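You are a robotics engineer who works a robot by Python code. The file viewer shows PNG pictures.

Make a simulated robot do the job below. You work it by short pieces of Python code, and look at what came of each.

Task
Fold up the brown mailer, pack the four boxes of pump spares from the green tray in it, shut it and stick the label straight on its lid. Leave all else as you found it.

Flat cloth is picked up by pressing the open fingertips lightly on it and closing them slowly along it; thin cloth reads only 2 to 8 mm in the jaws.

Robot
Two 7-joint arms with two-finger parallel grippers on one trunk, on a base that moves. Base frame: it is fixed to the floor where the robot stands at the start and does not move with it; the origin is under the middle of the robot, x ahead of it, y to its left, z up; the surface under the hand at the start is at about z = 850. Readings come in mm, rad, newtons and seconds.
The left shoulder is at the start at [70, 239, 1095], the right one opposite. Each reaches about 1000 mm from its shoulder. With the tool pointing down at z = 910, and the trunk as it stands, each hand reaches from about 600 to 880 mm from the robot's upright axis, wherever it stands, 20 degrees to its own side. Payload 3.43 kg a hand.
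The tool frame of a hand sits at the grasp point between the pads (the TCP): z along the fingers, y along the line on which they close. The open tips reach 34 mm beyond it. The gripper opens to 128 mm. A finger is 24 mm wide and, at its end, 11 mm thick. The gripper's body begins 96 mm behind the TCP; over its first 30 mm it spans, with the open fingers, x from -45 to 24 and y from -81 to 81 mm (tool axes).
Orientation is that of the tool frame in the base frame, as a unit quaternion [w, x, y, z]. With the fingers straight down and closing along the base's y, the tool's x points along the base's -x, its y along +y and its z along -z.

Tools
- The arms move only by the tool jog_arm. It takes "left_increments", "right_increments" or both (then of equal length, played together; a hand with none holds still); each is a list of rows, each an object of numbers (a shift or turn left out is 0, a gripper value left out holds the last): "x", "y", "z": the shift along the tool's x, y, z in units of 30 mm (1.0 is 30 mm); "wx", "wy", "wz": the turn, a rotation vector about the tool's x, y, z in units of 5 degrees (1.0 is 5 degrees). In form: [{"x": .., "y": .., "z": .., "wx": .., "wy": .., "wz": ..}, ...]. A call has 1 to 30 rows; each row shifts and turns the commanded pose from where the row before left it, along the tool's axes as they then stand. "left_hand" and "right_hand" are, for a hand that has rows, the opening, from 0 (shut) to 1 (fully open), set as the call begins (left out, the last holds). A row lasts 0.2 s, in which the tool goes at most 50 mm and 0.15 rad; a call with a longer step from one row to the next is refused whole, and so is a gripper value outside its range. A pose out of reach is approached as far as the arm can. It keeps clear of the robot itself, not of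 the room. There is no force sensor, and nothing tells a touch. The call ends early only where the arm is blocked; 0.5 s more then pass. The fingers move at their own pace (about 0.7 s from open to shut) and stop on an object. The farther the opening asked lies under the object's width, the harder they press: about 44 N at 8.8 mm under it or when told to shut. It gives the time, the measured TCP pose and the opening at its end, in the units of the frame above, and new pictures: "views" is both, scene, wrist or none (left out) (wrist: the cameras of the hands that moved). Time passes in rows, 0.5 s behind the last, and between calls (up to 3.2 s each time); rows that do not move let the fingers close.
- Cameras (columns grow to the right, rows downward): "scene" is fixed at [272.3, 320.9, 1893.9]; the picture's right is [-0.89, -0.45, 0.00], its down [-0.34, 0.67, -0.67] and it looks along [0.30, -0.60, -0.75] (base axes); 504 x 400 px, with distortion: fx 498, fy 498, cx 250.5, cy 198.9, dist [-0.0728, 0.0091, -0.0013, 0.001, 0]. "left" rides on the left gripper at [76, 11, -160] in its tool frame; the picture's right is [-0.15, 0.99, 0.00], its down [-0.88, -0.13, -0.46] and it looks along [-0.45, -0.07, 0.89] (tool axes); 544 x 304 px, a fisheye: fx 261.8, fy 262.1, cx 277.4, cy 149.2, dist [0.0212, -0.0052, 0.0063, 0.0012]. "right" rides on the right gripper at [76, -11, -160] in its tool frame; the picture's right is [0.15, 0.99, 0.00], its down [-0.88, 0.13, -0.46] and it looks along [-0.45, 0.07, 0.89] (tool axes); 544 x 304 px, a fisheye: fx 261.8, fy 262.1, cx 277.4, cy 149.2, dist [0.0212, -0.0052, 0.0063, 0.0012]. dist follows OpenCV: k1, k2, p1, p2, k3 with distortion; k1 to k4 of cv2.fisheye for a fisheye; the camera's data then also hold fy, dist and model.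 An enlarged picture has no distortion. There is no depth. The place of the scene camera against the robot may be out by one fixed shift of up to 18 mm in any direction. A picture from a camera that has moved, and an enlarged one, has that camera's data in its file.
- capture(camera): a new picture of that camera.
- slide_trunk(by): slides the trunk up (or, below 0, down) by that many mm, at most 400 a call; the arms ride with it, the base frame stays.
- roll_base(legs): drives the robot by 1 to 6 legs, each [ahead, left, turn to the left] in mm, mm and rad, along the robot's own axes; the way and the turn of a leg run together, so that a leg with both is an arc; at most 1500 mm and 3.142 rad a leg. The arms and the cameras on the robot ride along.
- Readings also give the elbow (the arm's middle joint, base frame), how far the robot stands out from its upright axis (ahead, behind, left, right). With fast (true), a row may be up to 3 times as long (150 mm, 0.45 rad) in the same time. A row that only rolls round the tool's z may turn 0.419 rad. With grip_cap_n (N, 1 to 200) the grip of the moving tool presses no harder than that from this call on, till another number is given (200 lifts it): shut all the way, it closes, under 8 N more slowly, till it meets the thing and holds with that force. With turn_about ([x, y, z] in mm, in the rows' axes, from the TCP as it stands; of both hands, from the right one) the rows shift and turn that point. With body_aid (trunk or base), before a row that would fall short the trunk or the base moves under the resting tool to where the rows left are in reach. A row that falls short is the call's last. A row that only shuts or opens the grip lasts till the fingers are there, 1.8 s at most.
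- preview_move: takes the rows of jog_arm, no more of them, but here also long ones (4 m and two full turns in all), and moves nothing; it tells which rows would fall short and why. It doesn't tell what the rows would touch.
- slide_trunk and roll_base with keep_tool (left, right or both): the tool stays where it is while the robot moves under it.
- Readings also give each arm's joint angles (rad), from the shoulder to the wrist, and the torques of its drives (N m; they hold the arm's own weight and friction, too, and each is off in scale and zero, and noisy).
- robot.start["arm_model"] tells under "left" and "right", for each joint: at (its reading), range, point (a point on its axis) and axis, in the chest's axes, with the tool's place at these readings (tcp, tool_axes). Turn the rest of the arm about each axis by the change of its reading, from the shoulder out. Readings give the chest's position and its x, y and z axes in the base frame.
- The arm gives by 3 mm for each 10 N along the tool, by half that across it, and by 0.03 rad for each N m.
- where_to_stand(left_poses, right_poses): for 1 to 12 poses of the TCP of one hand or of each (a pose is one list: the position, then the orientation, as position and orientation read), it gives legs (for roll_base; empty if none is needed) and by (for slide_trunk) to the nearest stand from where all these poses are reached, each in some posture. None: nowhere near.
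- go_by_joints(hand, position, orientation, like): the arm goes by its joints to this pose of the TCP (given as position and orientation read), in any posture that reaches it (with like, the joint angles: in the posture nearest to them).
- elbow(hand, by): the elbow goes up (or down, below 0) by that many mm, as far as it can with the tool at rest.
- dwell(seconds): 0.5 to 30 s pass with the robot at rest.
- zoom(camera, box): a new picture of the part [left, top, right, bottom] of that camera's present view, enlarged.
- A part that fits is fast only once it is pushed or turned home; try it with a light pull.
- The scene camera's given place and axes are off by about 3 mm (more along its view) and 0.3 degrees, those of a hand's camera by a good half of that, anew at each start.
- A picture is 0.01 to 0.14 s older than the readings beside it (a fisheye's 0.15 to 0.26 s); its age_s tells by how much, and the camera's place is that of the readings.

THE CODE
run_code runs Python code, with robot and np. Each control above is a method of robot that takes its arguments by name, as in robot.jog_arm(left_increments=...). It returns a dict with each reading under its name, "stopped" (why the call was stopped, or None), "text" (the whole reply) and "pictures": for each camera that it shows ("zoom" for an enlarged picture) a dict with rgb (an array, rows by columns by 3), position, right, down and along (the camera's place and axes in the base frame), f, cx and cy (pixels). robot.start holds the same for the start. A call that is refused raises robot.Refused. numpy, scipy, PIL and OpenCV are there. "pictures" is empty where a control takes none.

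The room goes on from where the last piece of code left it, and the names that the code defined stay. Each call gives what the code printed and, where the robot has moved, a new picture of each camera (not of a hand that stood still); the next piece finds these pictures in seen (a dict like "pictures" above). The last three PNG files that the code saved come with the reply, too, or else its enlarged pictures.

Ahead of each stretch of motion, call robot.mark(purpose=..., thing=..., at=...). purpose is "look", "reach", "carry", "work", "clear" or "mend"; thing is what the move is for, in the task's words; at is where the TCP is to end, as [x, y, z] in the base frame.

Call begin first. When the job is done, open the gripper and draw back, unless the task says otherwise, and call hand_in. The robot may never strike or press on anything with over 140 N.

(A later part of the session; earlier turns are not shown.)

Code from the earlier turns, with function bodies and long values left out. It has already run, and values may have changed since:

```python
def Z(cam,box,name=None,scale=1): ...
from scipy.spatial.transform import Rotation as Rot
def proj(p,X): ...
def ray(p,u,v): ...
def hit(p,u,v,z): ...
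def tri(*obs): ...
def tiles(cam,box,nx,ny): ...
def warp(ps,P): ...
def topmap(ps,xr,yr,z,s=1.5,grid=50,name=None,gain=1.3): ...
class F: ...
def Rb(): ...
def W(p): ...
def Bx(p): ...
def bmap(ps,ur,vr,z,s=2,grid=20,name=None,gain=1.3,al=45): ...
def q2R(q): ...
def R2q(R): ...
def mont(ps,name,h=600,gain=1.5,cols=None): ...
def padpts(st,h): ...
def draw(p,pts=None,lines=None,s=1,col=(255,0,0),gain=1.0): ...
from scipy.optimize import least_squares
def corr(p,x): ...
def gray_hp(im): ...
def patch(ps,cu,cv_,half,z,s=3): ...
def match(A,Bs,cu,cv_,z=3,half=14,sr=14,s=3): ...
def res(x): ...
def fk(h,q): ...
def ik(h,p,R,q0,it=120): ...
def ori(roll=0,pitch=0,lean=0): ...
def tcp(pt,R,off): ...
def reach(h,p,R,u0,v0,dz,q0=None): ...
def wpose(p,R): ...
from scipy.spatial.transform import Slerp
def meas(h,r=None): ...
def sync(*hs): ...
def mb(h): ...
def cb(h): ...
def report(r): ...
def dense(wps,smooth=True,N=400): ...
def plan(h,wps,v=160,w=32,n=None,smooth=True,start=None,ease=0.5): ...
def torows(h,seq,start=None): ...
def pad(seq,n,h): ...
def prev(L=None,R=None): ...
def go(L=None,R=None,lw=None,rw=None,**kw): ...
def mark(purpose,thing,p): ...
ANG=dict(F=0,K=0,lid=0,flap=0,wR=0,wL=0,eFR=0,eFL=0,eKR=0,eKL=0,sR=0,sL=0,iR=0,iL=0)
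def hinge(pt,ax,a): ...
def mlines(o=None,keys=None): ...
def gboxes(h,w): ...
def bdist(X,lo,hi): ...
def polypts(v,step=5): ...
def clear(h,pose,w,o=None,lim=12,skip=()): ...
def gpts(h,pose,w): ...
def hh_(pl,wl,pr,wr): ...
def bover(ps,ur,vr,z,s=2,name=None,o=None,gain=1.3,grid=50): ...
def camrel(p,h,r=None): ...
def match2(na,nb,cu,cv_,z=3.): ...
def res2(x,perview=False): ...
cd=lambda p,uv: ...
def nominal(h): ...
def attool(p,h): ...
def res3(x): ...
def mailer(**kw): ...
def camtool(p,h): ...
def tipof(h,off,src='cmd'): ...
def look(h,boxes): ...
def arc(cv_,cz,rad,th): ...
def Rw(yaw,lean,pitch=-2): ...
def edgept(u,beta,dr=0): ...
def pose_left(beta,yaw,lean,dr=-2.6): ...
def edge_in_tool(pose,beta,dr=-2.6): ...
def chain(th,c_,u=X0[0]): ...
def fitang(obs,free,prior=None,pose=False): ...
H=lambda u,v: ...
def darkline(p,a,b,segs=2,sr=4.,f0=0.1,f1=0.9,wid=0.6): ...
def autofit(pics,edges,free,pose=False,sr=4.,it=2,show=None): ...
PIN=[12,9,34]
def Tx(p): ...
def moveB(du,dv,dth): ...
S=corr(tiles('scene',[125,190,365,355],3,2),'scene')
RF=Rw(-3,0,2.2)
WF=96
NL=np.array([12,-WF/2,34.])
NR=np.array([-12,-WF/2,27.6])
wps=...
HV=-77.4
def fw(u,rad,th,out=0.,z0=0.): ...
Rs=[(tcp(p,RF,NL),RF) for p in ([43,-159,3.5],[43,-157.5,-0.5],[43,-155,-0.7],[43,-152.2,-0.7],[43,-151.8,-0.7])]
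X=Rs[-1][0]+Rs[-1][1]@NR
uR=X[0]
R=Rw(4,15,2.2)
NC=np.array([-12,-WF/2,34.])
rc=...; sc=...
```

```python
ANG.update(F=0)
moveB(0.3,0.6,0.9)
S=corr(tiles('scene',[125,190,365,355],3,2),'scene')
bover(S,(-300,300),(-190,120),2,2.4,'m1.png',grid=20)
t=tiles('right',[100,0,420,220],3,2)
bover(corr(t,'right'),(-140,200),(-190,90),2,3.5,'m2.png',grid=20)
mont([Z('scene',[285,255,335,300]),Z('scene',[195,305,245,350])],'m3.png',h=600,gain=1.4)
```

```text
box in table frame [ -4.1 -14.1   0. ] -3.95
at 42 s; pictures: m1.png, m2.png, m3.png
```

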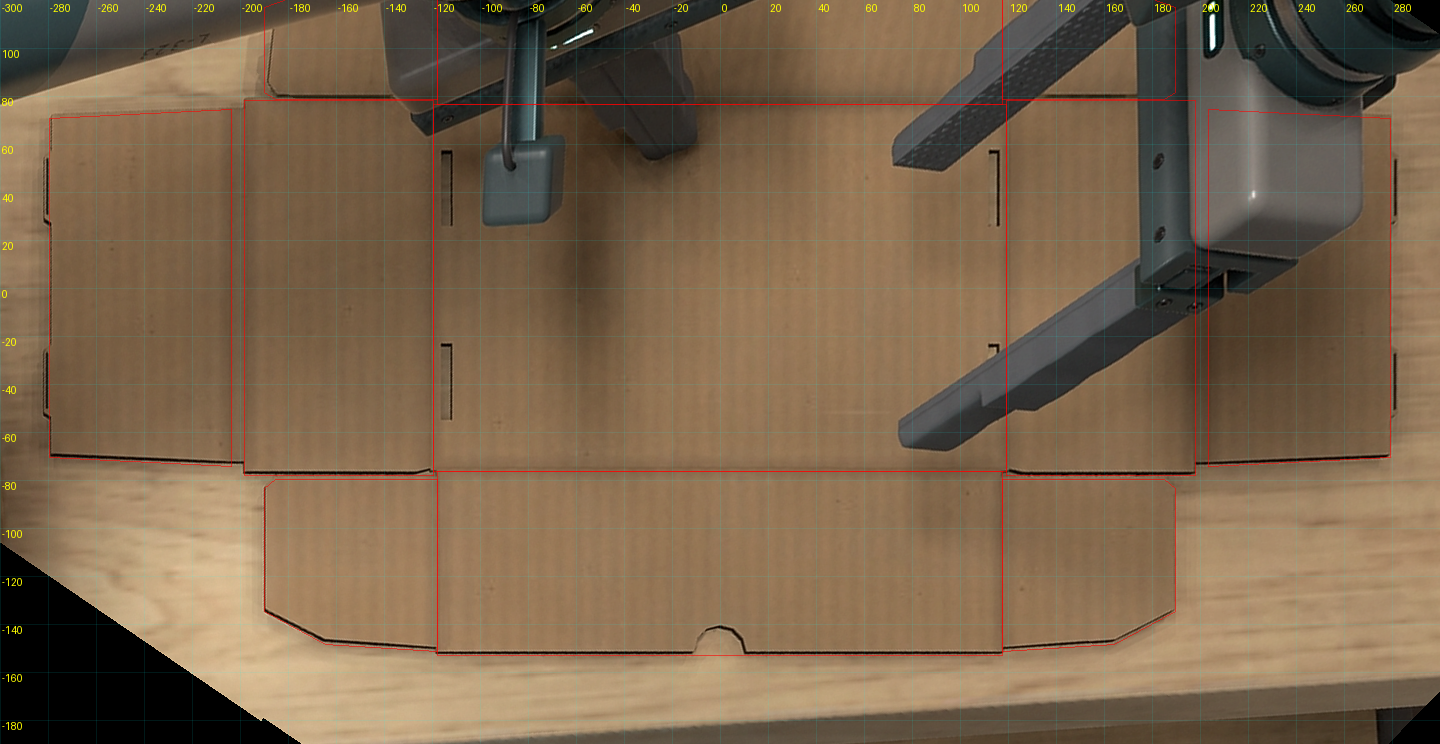

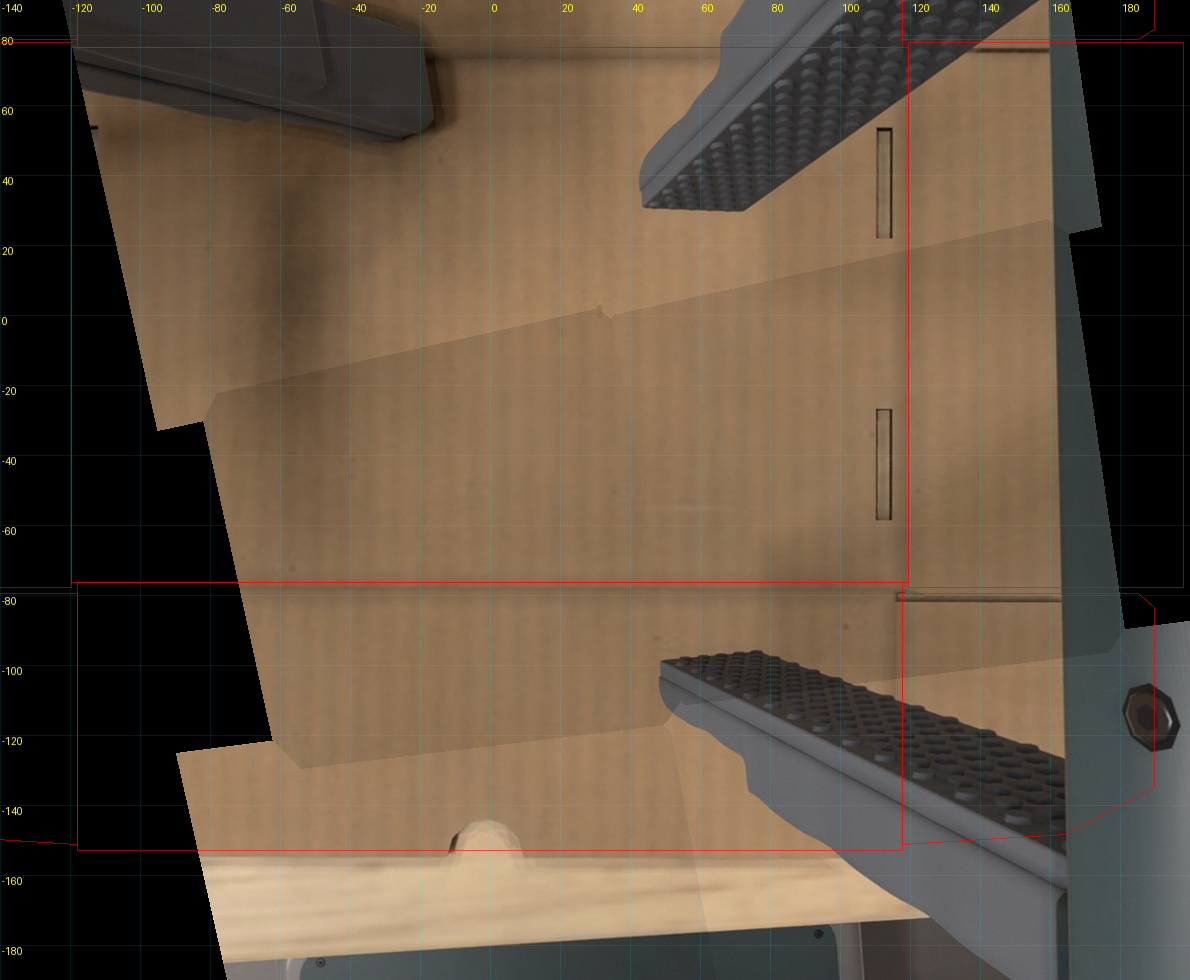

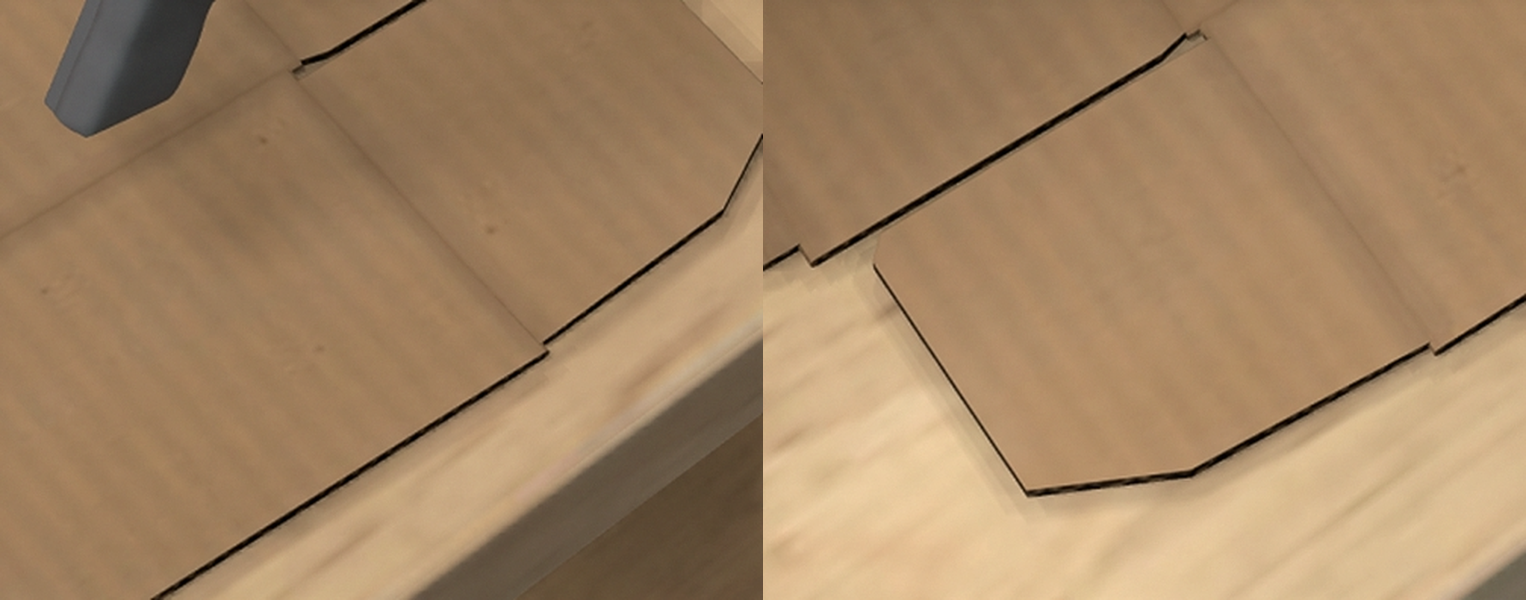

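```python
moveB(0,1.2,0)
pl,Rl=cb('left')
RF=Rw(-3,0,2.0)
Rs=plan('right',[(tcp([22,-150,30],Rw(-2,3,2),NL),Rw(-2,3,2)),(tcp([16,-160,10],RF,NL),RF),(tcp([16,-159,-0.8],RF,NL),RF)],v=110)
Rs+=[(tcp(p,RF,NL),RF) for p in ([16,-157,-1.3],[16,-154,-1.3],[16,-152,-1.3],[16,-151.2,-1.3])]
Ls=plan('left',[(pl+[0,0,-4],Rl)],n=4)
print([hh_(cb('left'),0,p,WF) for p in Rs])
if prev(Ls,Rs):
    mark('mend','brown mailer',Rs[-1][0])
    r=go(Ls,Rs)
    print(r['left_joint torques'],r['right_joint torques'])
    t=tiles('right',[100,0,420,220],3,2); p,R=camtool(t[0],'right'); print('pad',p+R@NL,tipof('right',NL,'m'),tipof('right',NL))
    bover(corr(t,'right'),(-40,140),(-190,-40),1.5,6,'m1.png',grid=10)
    Z('scene',[255,275,305,315],'m2.png',2)
```

```text
box in table frame [ -4. -13.   0.] -3.95
[79.0, 81.3, 81.5, 69.0, 51.7, 47.4, 46.0, 44.2, 43.1, 42.7]
preview: every row is in reach
L tcp [-43.3  58.3  34.6] meas-cmd [-3.6  0.8  7.1] [ 0.5 -0.7  0.3] w 0.0 elb [-466. -140.  294.] q [ 1.5  0.6 -1.7  1.8 -1.7  0.8 -1.8]
R tcp [  30.9 -108.2   36.1] meas-cmd [ 0.4 -3.1  1.7] [-0.5 -0.1  0.1] w 96.2 elb [354. -41. 343.] q [ 1.6  0.4 -1.8  2.2 -1.7  1.4  0.4]
t 44.3 chest [  18.2 -543.6  337.1]
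[16.12, 1.74, -0.44, -0.8, 0.52, 1.15, 0.0] [24.92, 1.94, 6.0, -4.33, -2.06, 0.89, -0.03]
pad [  16.2 -153.8    0.6] [  16.6 -154.7    0.8] [  16.  -151.2   -1.3]
at 44 s; pictures: scene, right, m1.png, m2.png
```

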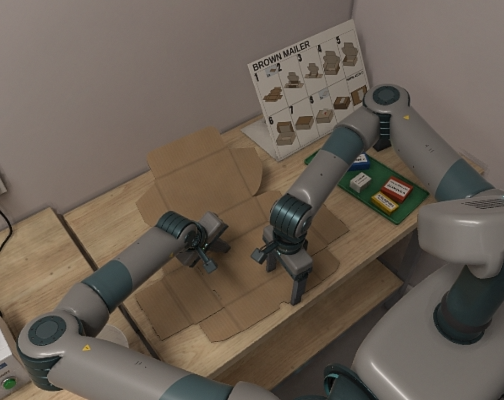

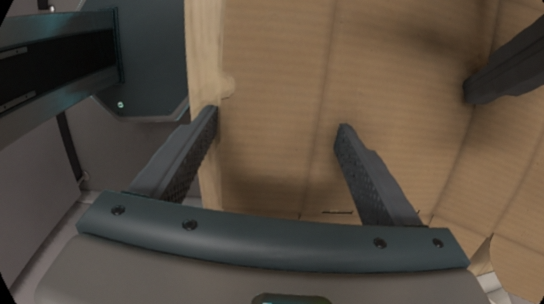

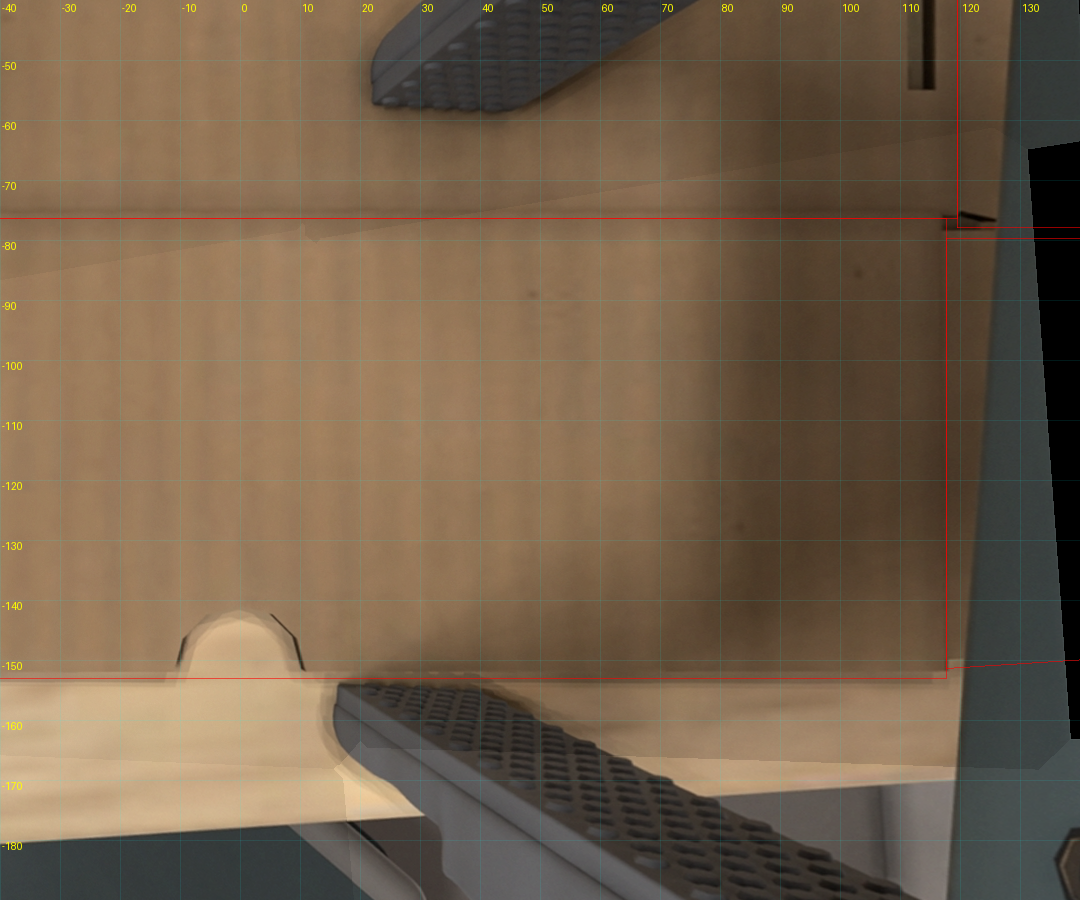

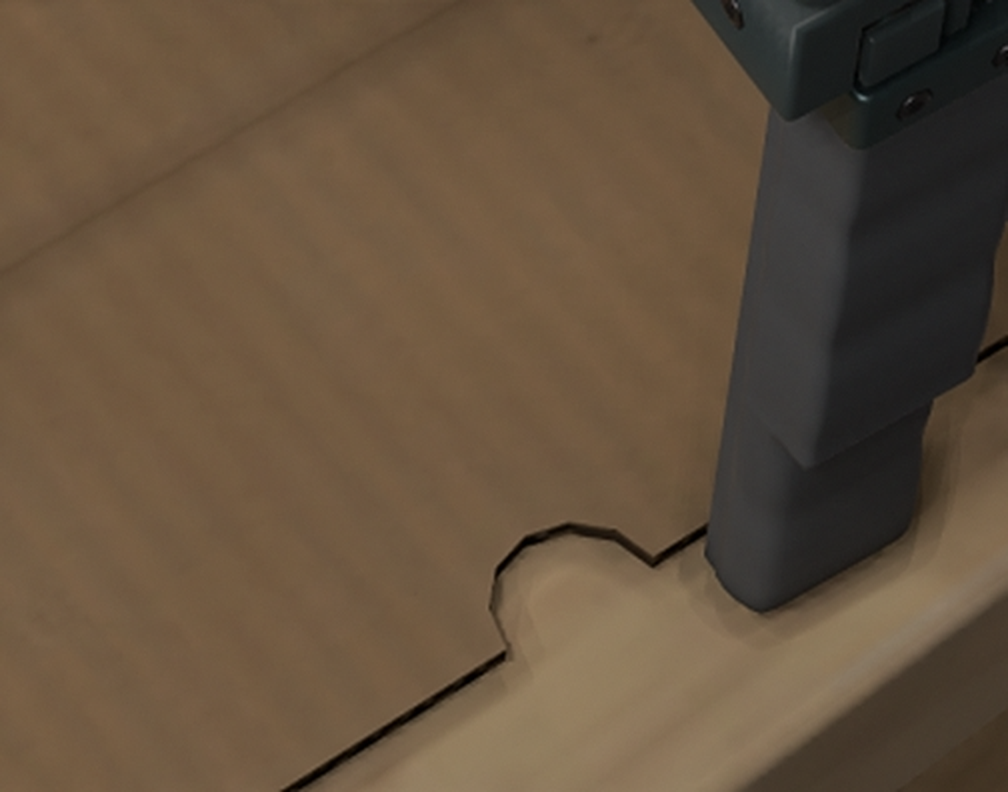

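```python
Rs=[(tcp(p,RF,NL),RF) for p in ([16,-150,-0.6],[16,-148.3,-0.3])]
mark('mend','brown mailer',Rs[-1][0])
r=go(None,Rs)
print(r['left_joint torques'],r['right_joint torques'])
t=tiles('right',[100,0,420,220],3,2); p,R=camtool(t[0],'right'); print('pad',p+R@NL,tipof('right',NL,'m'),tipof('right',NL))
bover(corr(t,'right'),(-40,140),(-190,-40),1.5,6,'m1.png',grid=10)
Z('right',[185,75,245,135],'m2.png',2);
```

```text
L tcp [-43.3  58.3  34.6] meas-cmd [-3.6  0.8  7.1] [ 0.5 -0.7  0.3] w 0.0 elb [-464. -137.  295.] q [ 1.5  0.6 -1.7  1.8 -1.7  0.8 -1.8]
R tcp [  30.3 -106.1   34.6] meas-cmd [-0.2 -3.8 -0.8] [-0.4 -0.1  0.1] w 96.5 elb [354. -41. 343.] q [ 1.6  0.4 -1.8  2.2 -1.7  1.4  0.4]
t 44.9 chest [  18.2 -543.6  337. ]
[16.41, 1.52, 0.64, -1.63, 0.48, 1.14, 0.01] [26.82, 2.06, 7.06, -4.9, -2.3, 0.89, -0.01]
pad [  15.2 -151.8   -2. ] [  16.  -152.4   -0.8] [  16.  -148.3   -0.3]
at 45 s; pictures: scene, m1.png, m2.png
```

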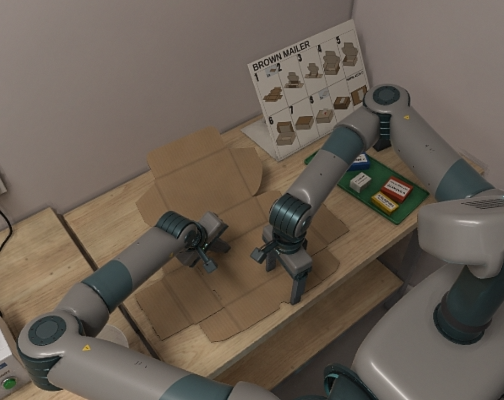

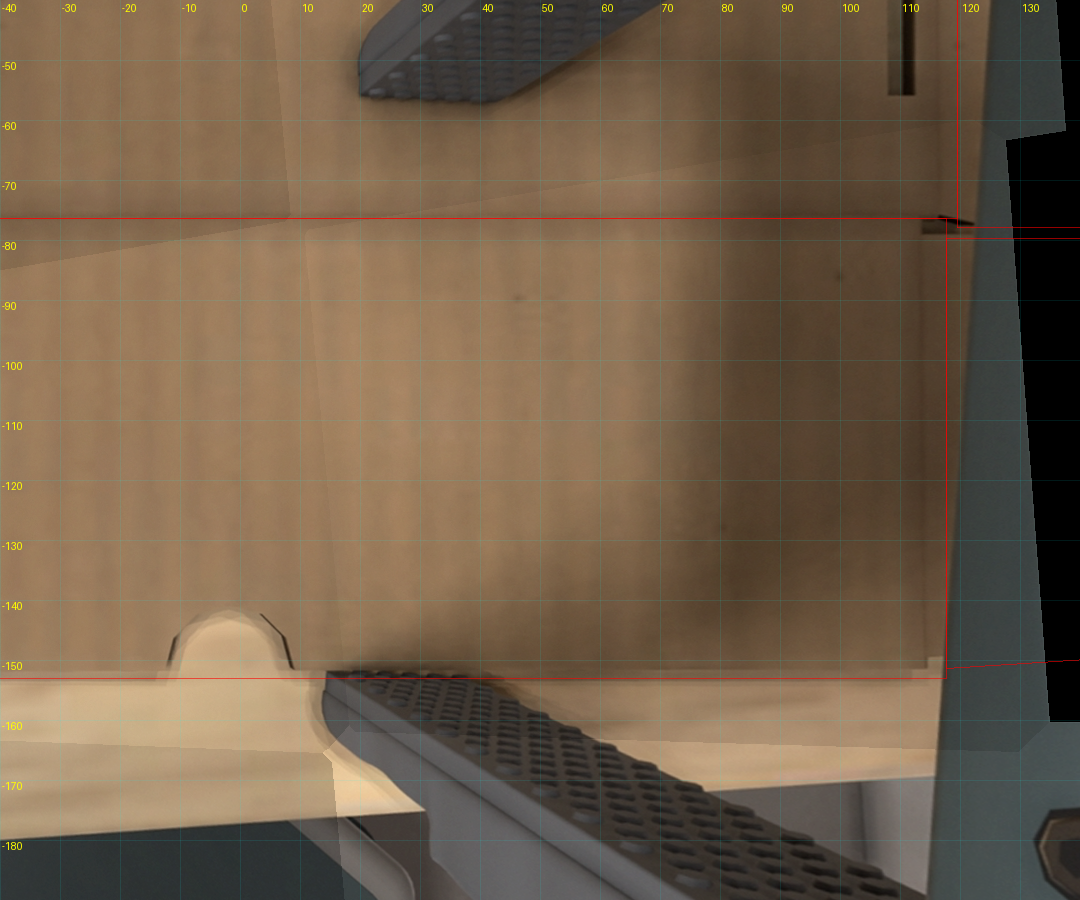

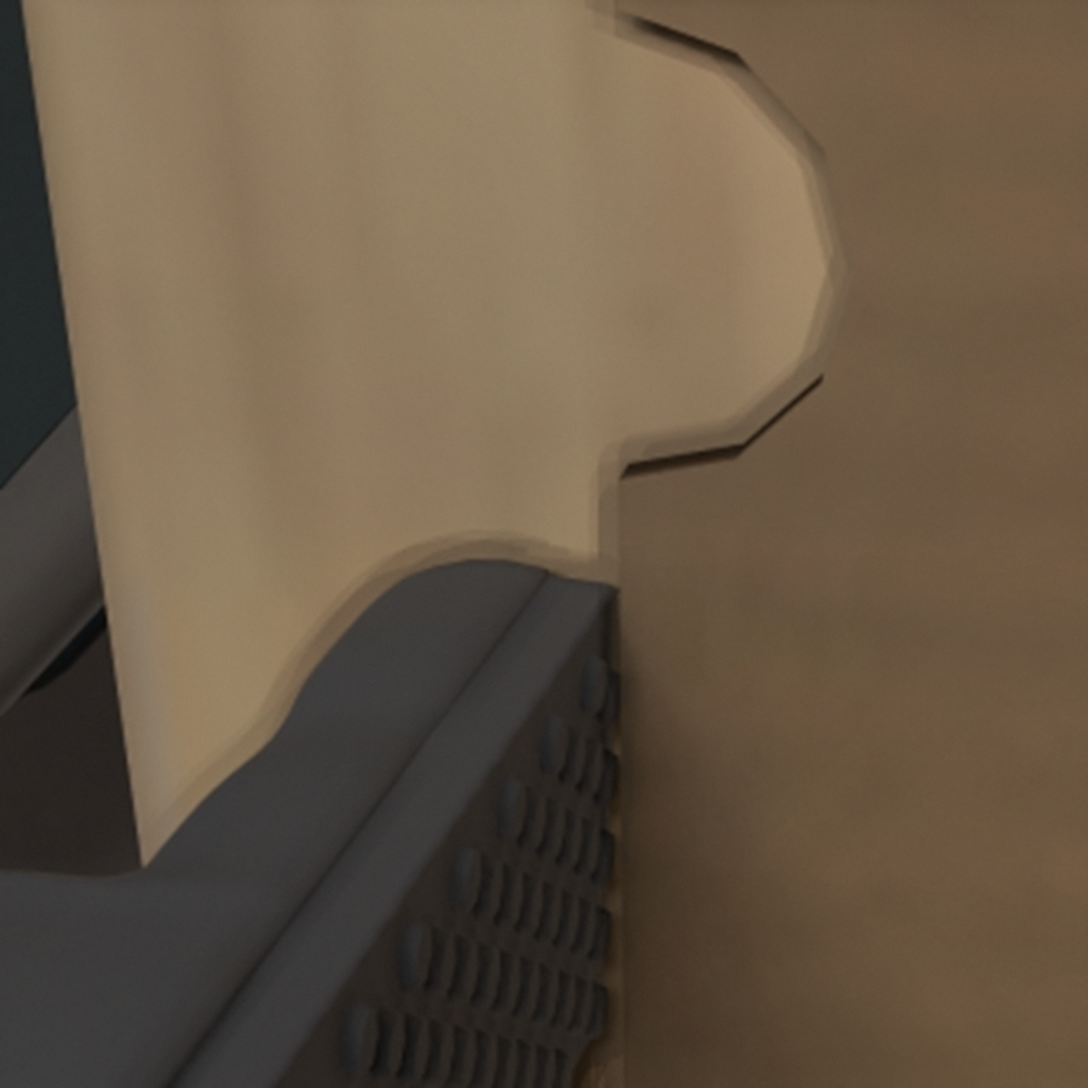

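```python
HV=-75.6
Rs=[]
for th,lean,yaw in((0.8,0.5,-3),(2.5,3,-3),(4.5,8,-3),(6.5,13,-2.5),(8,15,0)):
    R=Rw(yaw,lean,2.0); Rs.append((tcp(fw(16,72.6,th,z0=0),R,NL),R))
X=Rs[-1][0]+Rs[-1][1]@NR; uR=X[0]; print(X,fw(uR,72.6,8))
for th,yaw,pit in((9.5,3,3),(12,4,7),(16,4,11),(20,4,14),(23,4,15)):
    R=Rw(yaw,15,pit); Rs.append((tcp(fw(uR,72.6,th),R,NR),R))
print([round((p+R_@np.array([-12,-WF/2-11,34]))[2],1) for p,R_ in Rs],[hh_(cb('left'),0,p,WF) for p in Rs])
if prev(None,Rs):
    mark('work','brown mailer',Rs[-1][0])
    r=go(None,Rs)
    print(r['left_joint torques'],r['right_joint torques'])
    ANG.update(F=23)
    sc=corr(Z('scene',[170,210,360,350]),'scene'); rc=corr(Z('right',[130,20,330,200]),'right')
    draw(sc,lines=mlines(),s=2,gain=1.4).save('m1.png');draw(rc,lines=mlines(),s=2,gain=1.4).save('m2.png')
```

```text
[  40.8 -147.7   10.1] [  40.8 -147.5   10.1]
[np.float64(0.4), np.float64(1.5), np.float64(2.0), np.float64(2.4), np.float64(3.5), np.float64(5.3), np.float64(7.7), np.float64(11.9), np.float64(16.3), np.float64(19.6)] [45.4, 54.6, 72.6, 90.2, 92.2, 89.8, 93.3, 93.7, 94.5, 94.5]
preview: every row is in reach
L tcp [-42.2  58.8  35.4] meas-cmd [-2.5  1.3  7.9] [ 0.8 -0.6  0.4] w 0.0 elb [-465. -137.  292.] q [ 1.5  0.6 -1.7  1.8 -1.7  0.8 -1.8]
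R tcp [  38.6 -106.9   66.8] meas-cmd [ 2.  -3.5 -2.4] [-0.7 -0.4  0.5] w 97.3 elb [419. -63. 339.] q [ 1.6  0.5 -1.8  2.4 -2.   1.3  0.4]
t 47.3 chest [  18.8 -541.7  332.6]
[14.71, 1.59, -0.61, 0.11, 1.16, 1.42, -0.01] [28.04, 0.62, 10.34, -4.34, -2.85, 0.83, 0.05]
at 47 s; pictures: scene, right, m1.png, m2.png
```

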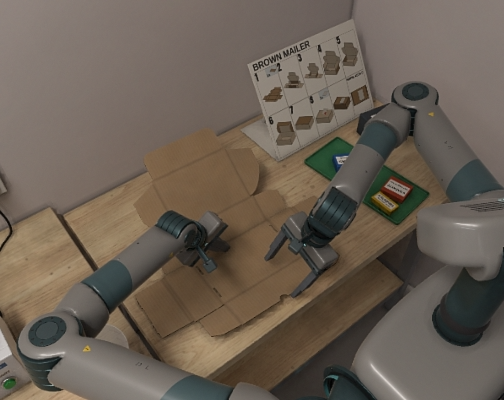

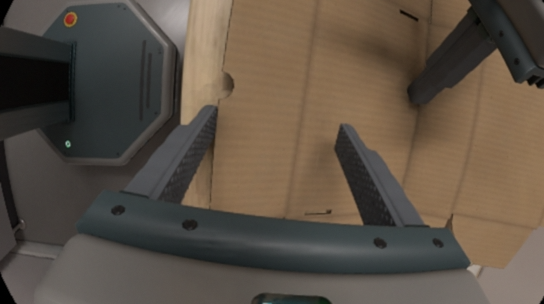

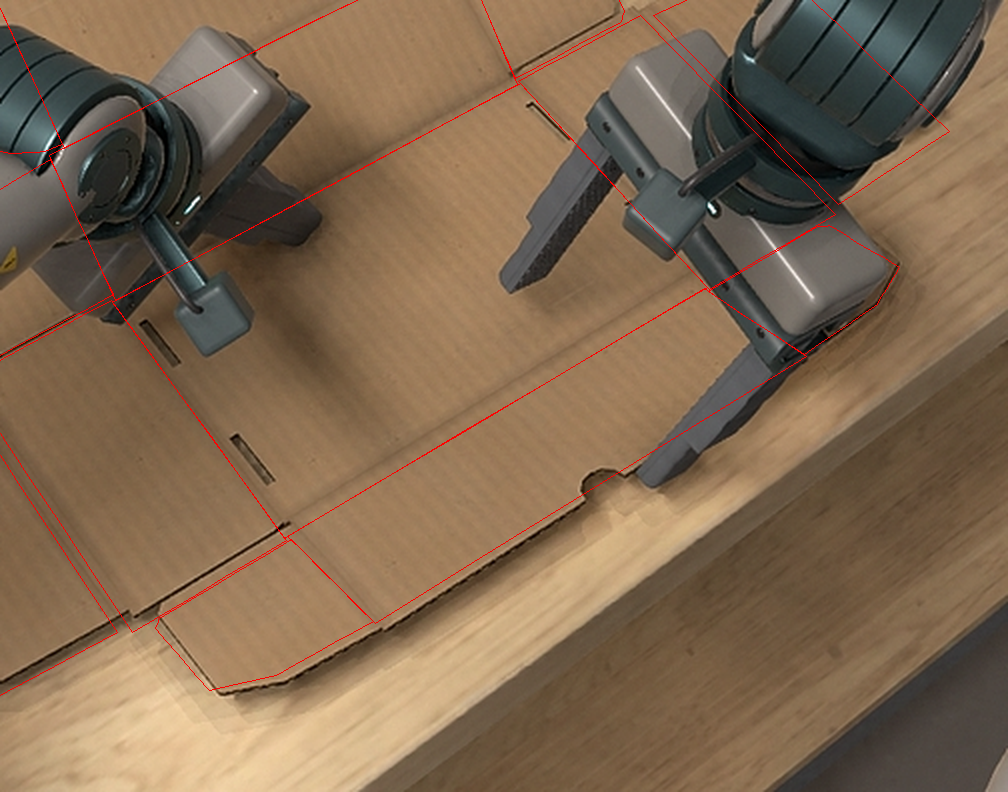

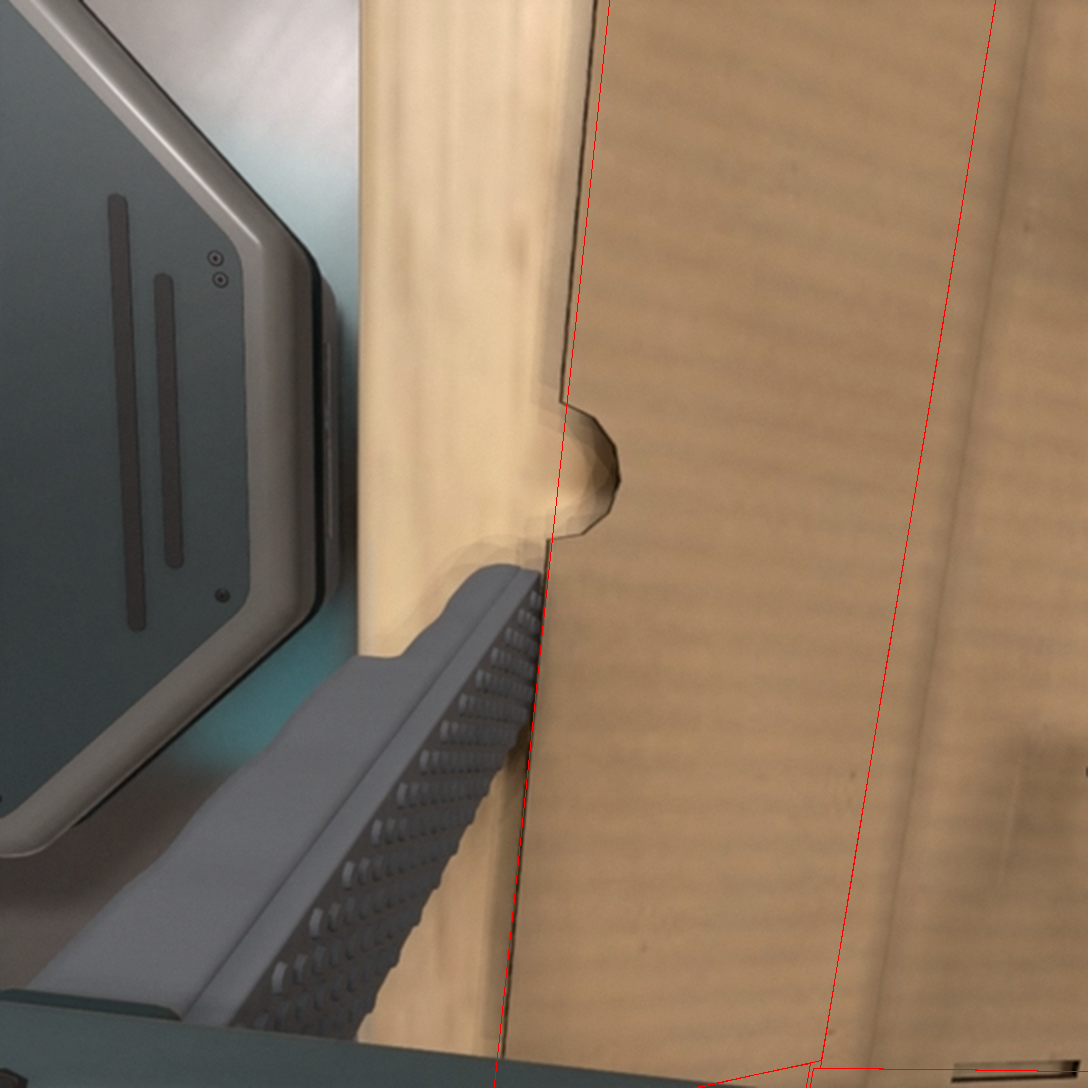

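```python
def fitfull(obs,free,ppri=(.05,.05,.1,.02,.1,.1)):
    """pose: du,dv,yaw, tilt about back crease (front up +), roll about v (right up +), dz"""
    def geo(x):
        o=mailer(**dict(zip(free,x))); du,dv,yw,tl,rl,dz=x[-6:]
        R=Rot.from_euler('zxy',[yw,-tl,-rl],degrees=True).as_matrix(); c_=np.array([0,76.4,0])
        return {k:(v-c_)@R.T+c_+[du,dv,dz] for k,v in o.items()}
    def f(x):
        o=geo(x); r=[]
        for p,k,i,uv in obs:
            if isinstance(i,int): X=W(o[k][i]); r+=list((proj(p,X)-uv)/p['f']*np.linalg.norm(X-p['position']))
            else:
                X=W(o[k][list(i)]); n=np.cross(X[0]-p['position'],X[1]-p['position']); n/=np.linalg.norm(n); r.append(n@ray(p,*uv)*np.linalg.norm(X.mean(0)-p['position']))
        return r+[(a-ANG[k])*0.002 for k,a in zip(free,x)]+list(x[-6:]*np.array(ppri))
    s=least_squares(f,[ANG[k] for k in free]+[0]*6)
    print(dict(zip(list(free)+['du','dv','yaw','tilt','roll','dz'],np.round(s.x,1).tolist())),'res',s.fun[:-6-len(free)]); return s.x,geo(s.x)
obs=[(sc,'F',3,H(383,630)),(sc,'base',0,H(288,524)),(sc,'sL',1,H(131,613)),(sc,'eFL',3,H(219,693)),(sc,'base',2,H(513,75)),(sc,'base',(2,3),H(400,126)),(sc,'base',(0,1),H(560,362)),(sc,'F',(2,3),H(560,520)),(sc,'eFR',3,H(899,263)),
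(rc,'base',(0,1),H(1020,50)),(rc,'base',(0,1),H(878,1020)),(rc,'F',(2,3),H(590,60)),(rc,'F',(2,3),H(507,1000))]
x,o=fitfull(obs,['F'],ppri=(.05,.05,.1,.02,.5,2))
draw(sc,lines=mlines(o),s=2,gain=1.4).save('m1.png')
```

```text
{'F': 8.9, 'du': 1.1, 'dv': 5.7, 'yaw': 0.8, 'tilt': 1.9, 'roll': 0.0, 'dz': 0.4} res [ 0.7  0.3 -1.2 -1.2  1.6  1.8 -0.   0.2  0.3 -1.2  4.1  3.  -0.5 -0.8  0.9  0.3 -1.7 -1.5 -1. ]
at 47 s; pictures: m1.png
```

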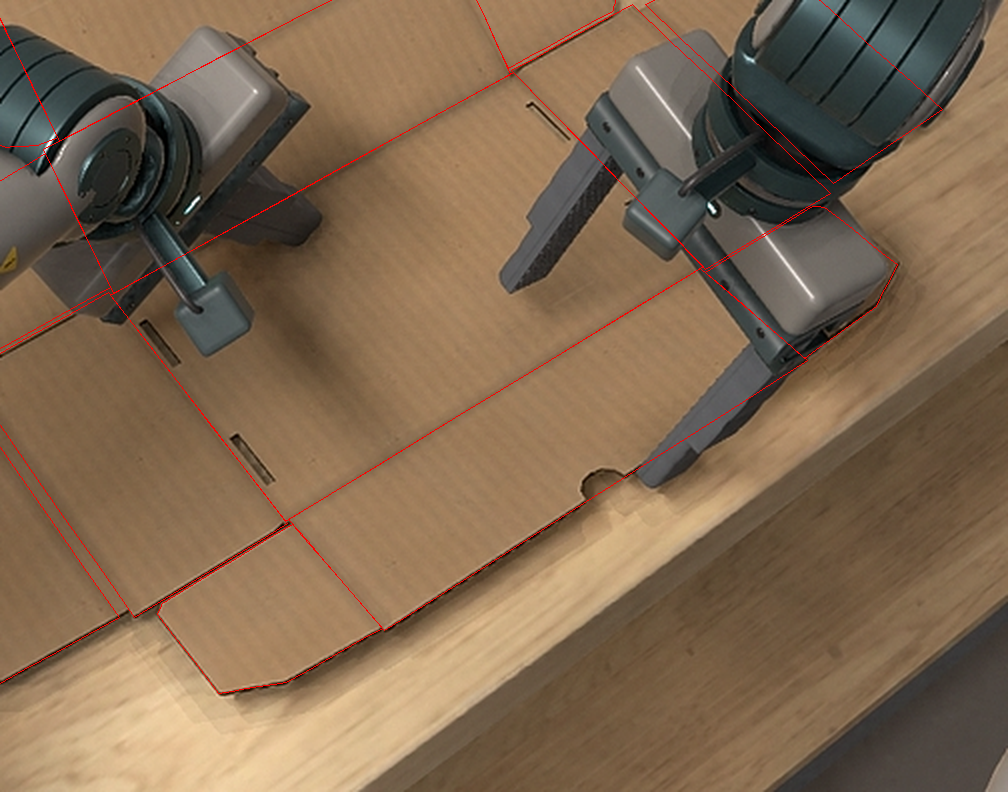

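```python
pl,Rl=cb('left'); print(tipof('left',PIN),tipof('left',PIN,'m'))
RL3=Rot.from_euler('x',-6,degrees=True).as_matrix()@Rl
def mix(Ra,Rb_,t): return Slerp([0,1],Rot.from_matrix([Ra,Rb_]))(t).as_matrix()
Ls=[(tcp(p,mix(Rl,RL3,t),PIN),mix(Rl,RL3,t)) for p,t in (([-29,50,-1],0),([-30,44,1.5],.15),([-30,34,1.5],.4),([-30,23,1.2],.7),([-30,13,1],.9),([-30,8,0],1),([-30,8,-5],1),([-30,9,-9],1))]
print([hh_(p,0,cb('right'),WF) for p in Ls])
if prev(Ls,None):
    mark('work','brown mailer',Ls[-1][0])
    r=go(Ls,None)
    print(r['left_joint torques'],r['right_joint torques'],tipof('left',PIN,'m'))
    ANG.update(F=20)
    sc=corr(Z('scene',[170,210,360,350]),'scene'); rc=corr(Z('right',[130,20,330,200]),'right')
    draw(sc,lines=mlines(),s=2,gain=1.4).save('m1.png');draw(rc,lines=mlines(),s=2,gain=1.4).save('m2.png')
```

```text
[-27.5  51.2  -7. ] [-29.7  53.    0.9]
[93.4, 88.9, 81.3, 73.2, 66.1, 62.9, 64.4, 66.5]
preview: every row is in reach
L tcp [-42.8  21.6  36.1] meas-cmd [-0.6  2.7 11.4] [ 0.9 -0.6  0.2] w 0.0 elb [-473. -144.  290.] q [ 1.5  0.6 -1.7  1.9 -1.6  0.8 -1.8]
R tcp [  38.6 -103.8   67.7] meas-cmd [ 2.  -0.4 -1.5] [-0.1 -0.2  0.3] w 96.4 elb [418. -62. 338.] q [ 1.6  0.5 -1.8  2.4 -2.   1.3  0.4]
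t 49.3 chest [  18.7 -540.3  332.7]
[14.09, 1.01, -1.17, -0.5, 1.17, 1.67, 0.16] [26.85, 0.87, 10.26, -2.87, -1.52, 0.22, 0.08] [-30.3  12.3   2.4]
at 49 s; pictures: scene, left, m1.png, m2.png
```

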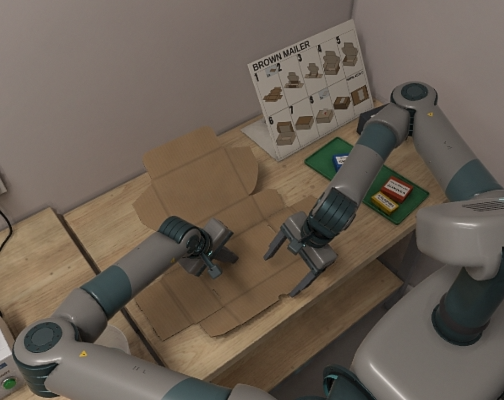

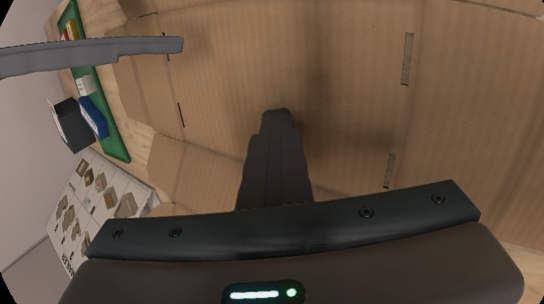

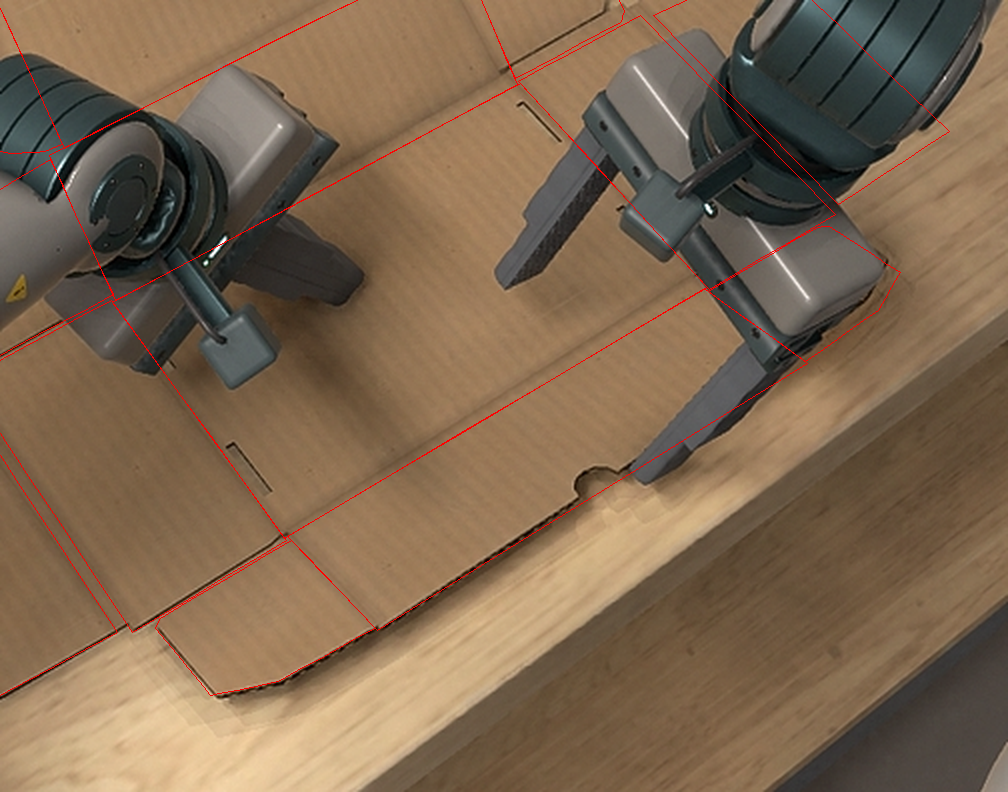

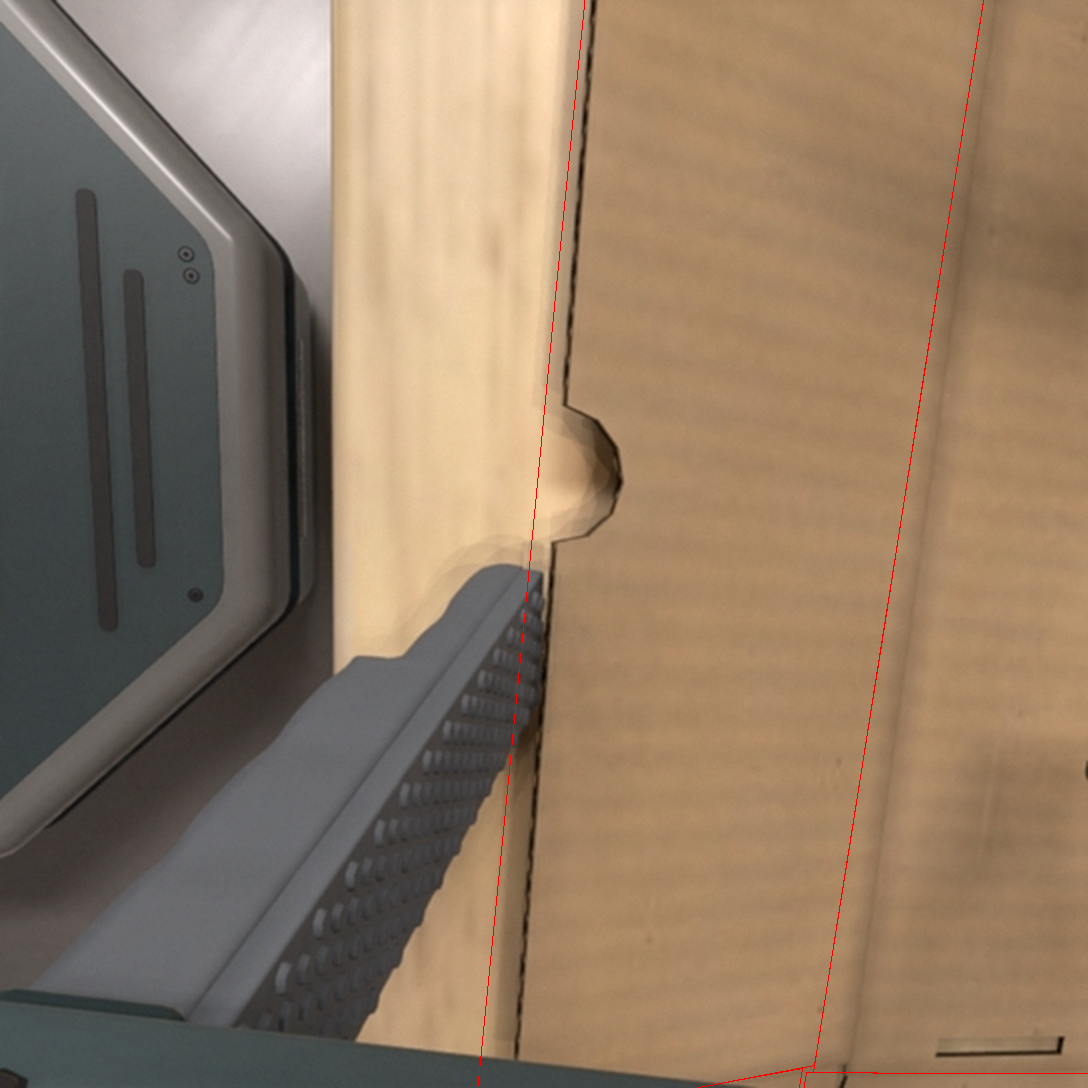

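```python
moveB(0.2,4.3,1.7)
HV=-76.4
X=tipof('right',NR); uR=X[0]; print(X,np.hypot(X[1]-HV,X[2]-.8),np.degrees(np.arctan2(X[2]-.8,HV-X[1])))
R0_=cb('right')[1]; R=Rw(4,15,15)
Rs=[]
for th,rad,t in((22,75,.3),(25,73.8,.6),(31,73.6,1),(39,73.6,1),(47,73.6,1),(55,73.2,1)):
    Rr=mix(R0_,R,t); Rs.append((tcp(fw(uR,rad,th,z0=0.8),Rr,NR),Rr))
X=Rs[-1][0]+R@NC; print(X,np.hypot(X[1]-HV,X[2]-.8),np.degrees(np.arctan2(X[2]-.8,HV-X[1])))
for th,rad,pit in((63,66,15),(73,63.5,15),(84,62,13),(96,61,10),(108,61,7),(119,61,4),(127,61,2),(130,61,2),(130,61,2),(124,61,2),(110,61,4),(95,61,6),(80,62,8),(68,63,10),(62,63,10)):
    R=Rw(4,15,pit); Rs.append((tcp(fw(uR+min(12,(th-55)*.25),rad,th,out=1.2,z0=0.8),R,NC),R))
print(len(Rs),[hh_(cb('left'),0,p,WF) for p in Rs]); print(clear('left',cb('left'),0,mailer(F=135),skip=('base',),lim=30))
if prev(None,Rs):
    mark('work','brown mailer',Rs[-1][0])
    r=go(None,Rs)
    print(r['left_joint torques'],r['right_joint torques'])
    ANG.update(F=66)
    sc=corr(Z('scene',[170,210,360,350]),'scene'); rc=corr(Z('right',[130,20,330,200]),'right')
    draw(sc,lines=mlines(),s=2,gain=1.4).save('m1.png');draw(rc,lines=mlines(),s=2,gain=1.4).save('m2.png')
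```

```text
box in table frame [-3.5 -8.7  0. ] -2.25
[  36.3 -147.9   28.4] 76.60191261432254 21.092492791550452
[  34.6 -116.8   54.8] 67.45952877512075 53.16270844683323
21 [64.8, 63.6, 63.0, 63.1, 61.4, 57.4, 59.0, 61.5, 64.8, 69.2, 66.8, 62.5, 60.0, 60.0, 60.0, 60.0, 63.0, 64.0, 61.9, 60.5, 58.4]
[('F', 'f+2', 16.8), ('eFL', 'body', 17.9)]
preview: every row is in reach
L tcp [-42.5  18.6  36. ] meas-cmd [-0.6  2.8 11.3] [ 0.9 -0.9  0.1] w 0.0 elb [-480. -133.  293.] q [ 1.5  0.6 -1.7  1.9 -1.6  0.8 -1.8]
R tcp [ 34.1 -63.2  97.6] meas-cmd [-0.3  2.6 -1.8] [ 0.3 -0.2 -0. ] w 95.7 elb [432. -88. 365.] q [ 1.7  0.6 -1.7  2.3 -1.8  1.2  0.2]
t 54.0 chest [   2.3 -547.1  335.3]
[13.55, 1.66, -1.6, 0.1, 0.87, 1.71, 0.03] [25.54, -0.06, 8.94, -1.51, -0.28, -0.18, -0.04]
at 54 s; pictures: scene, right, m1.png, m2.png
```

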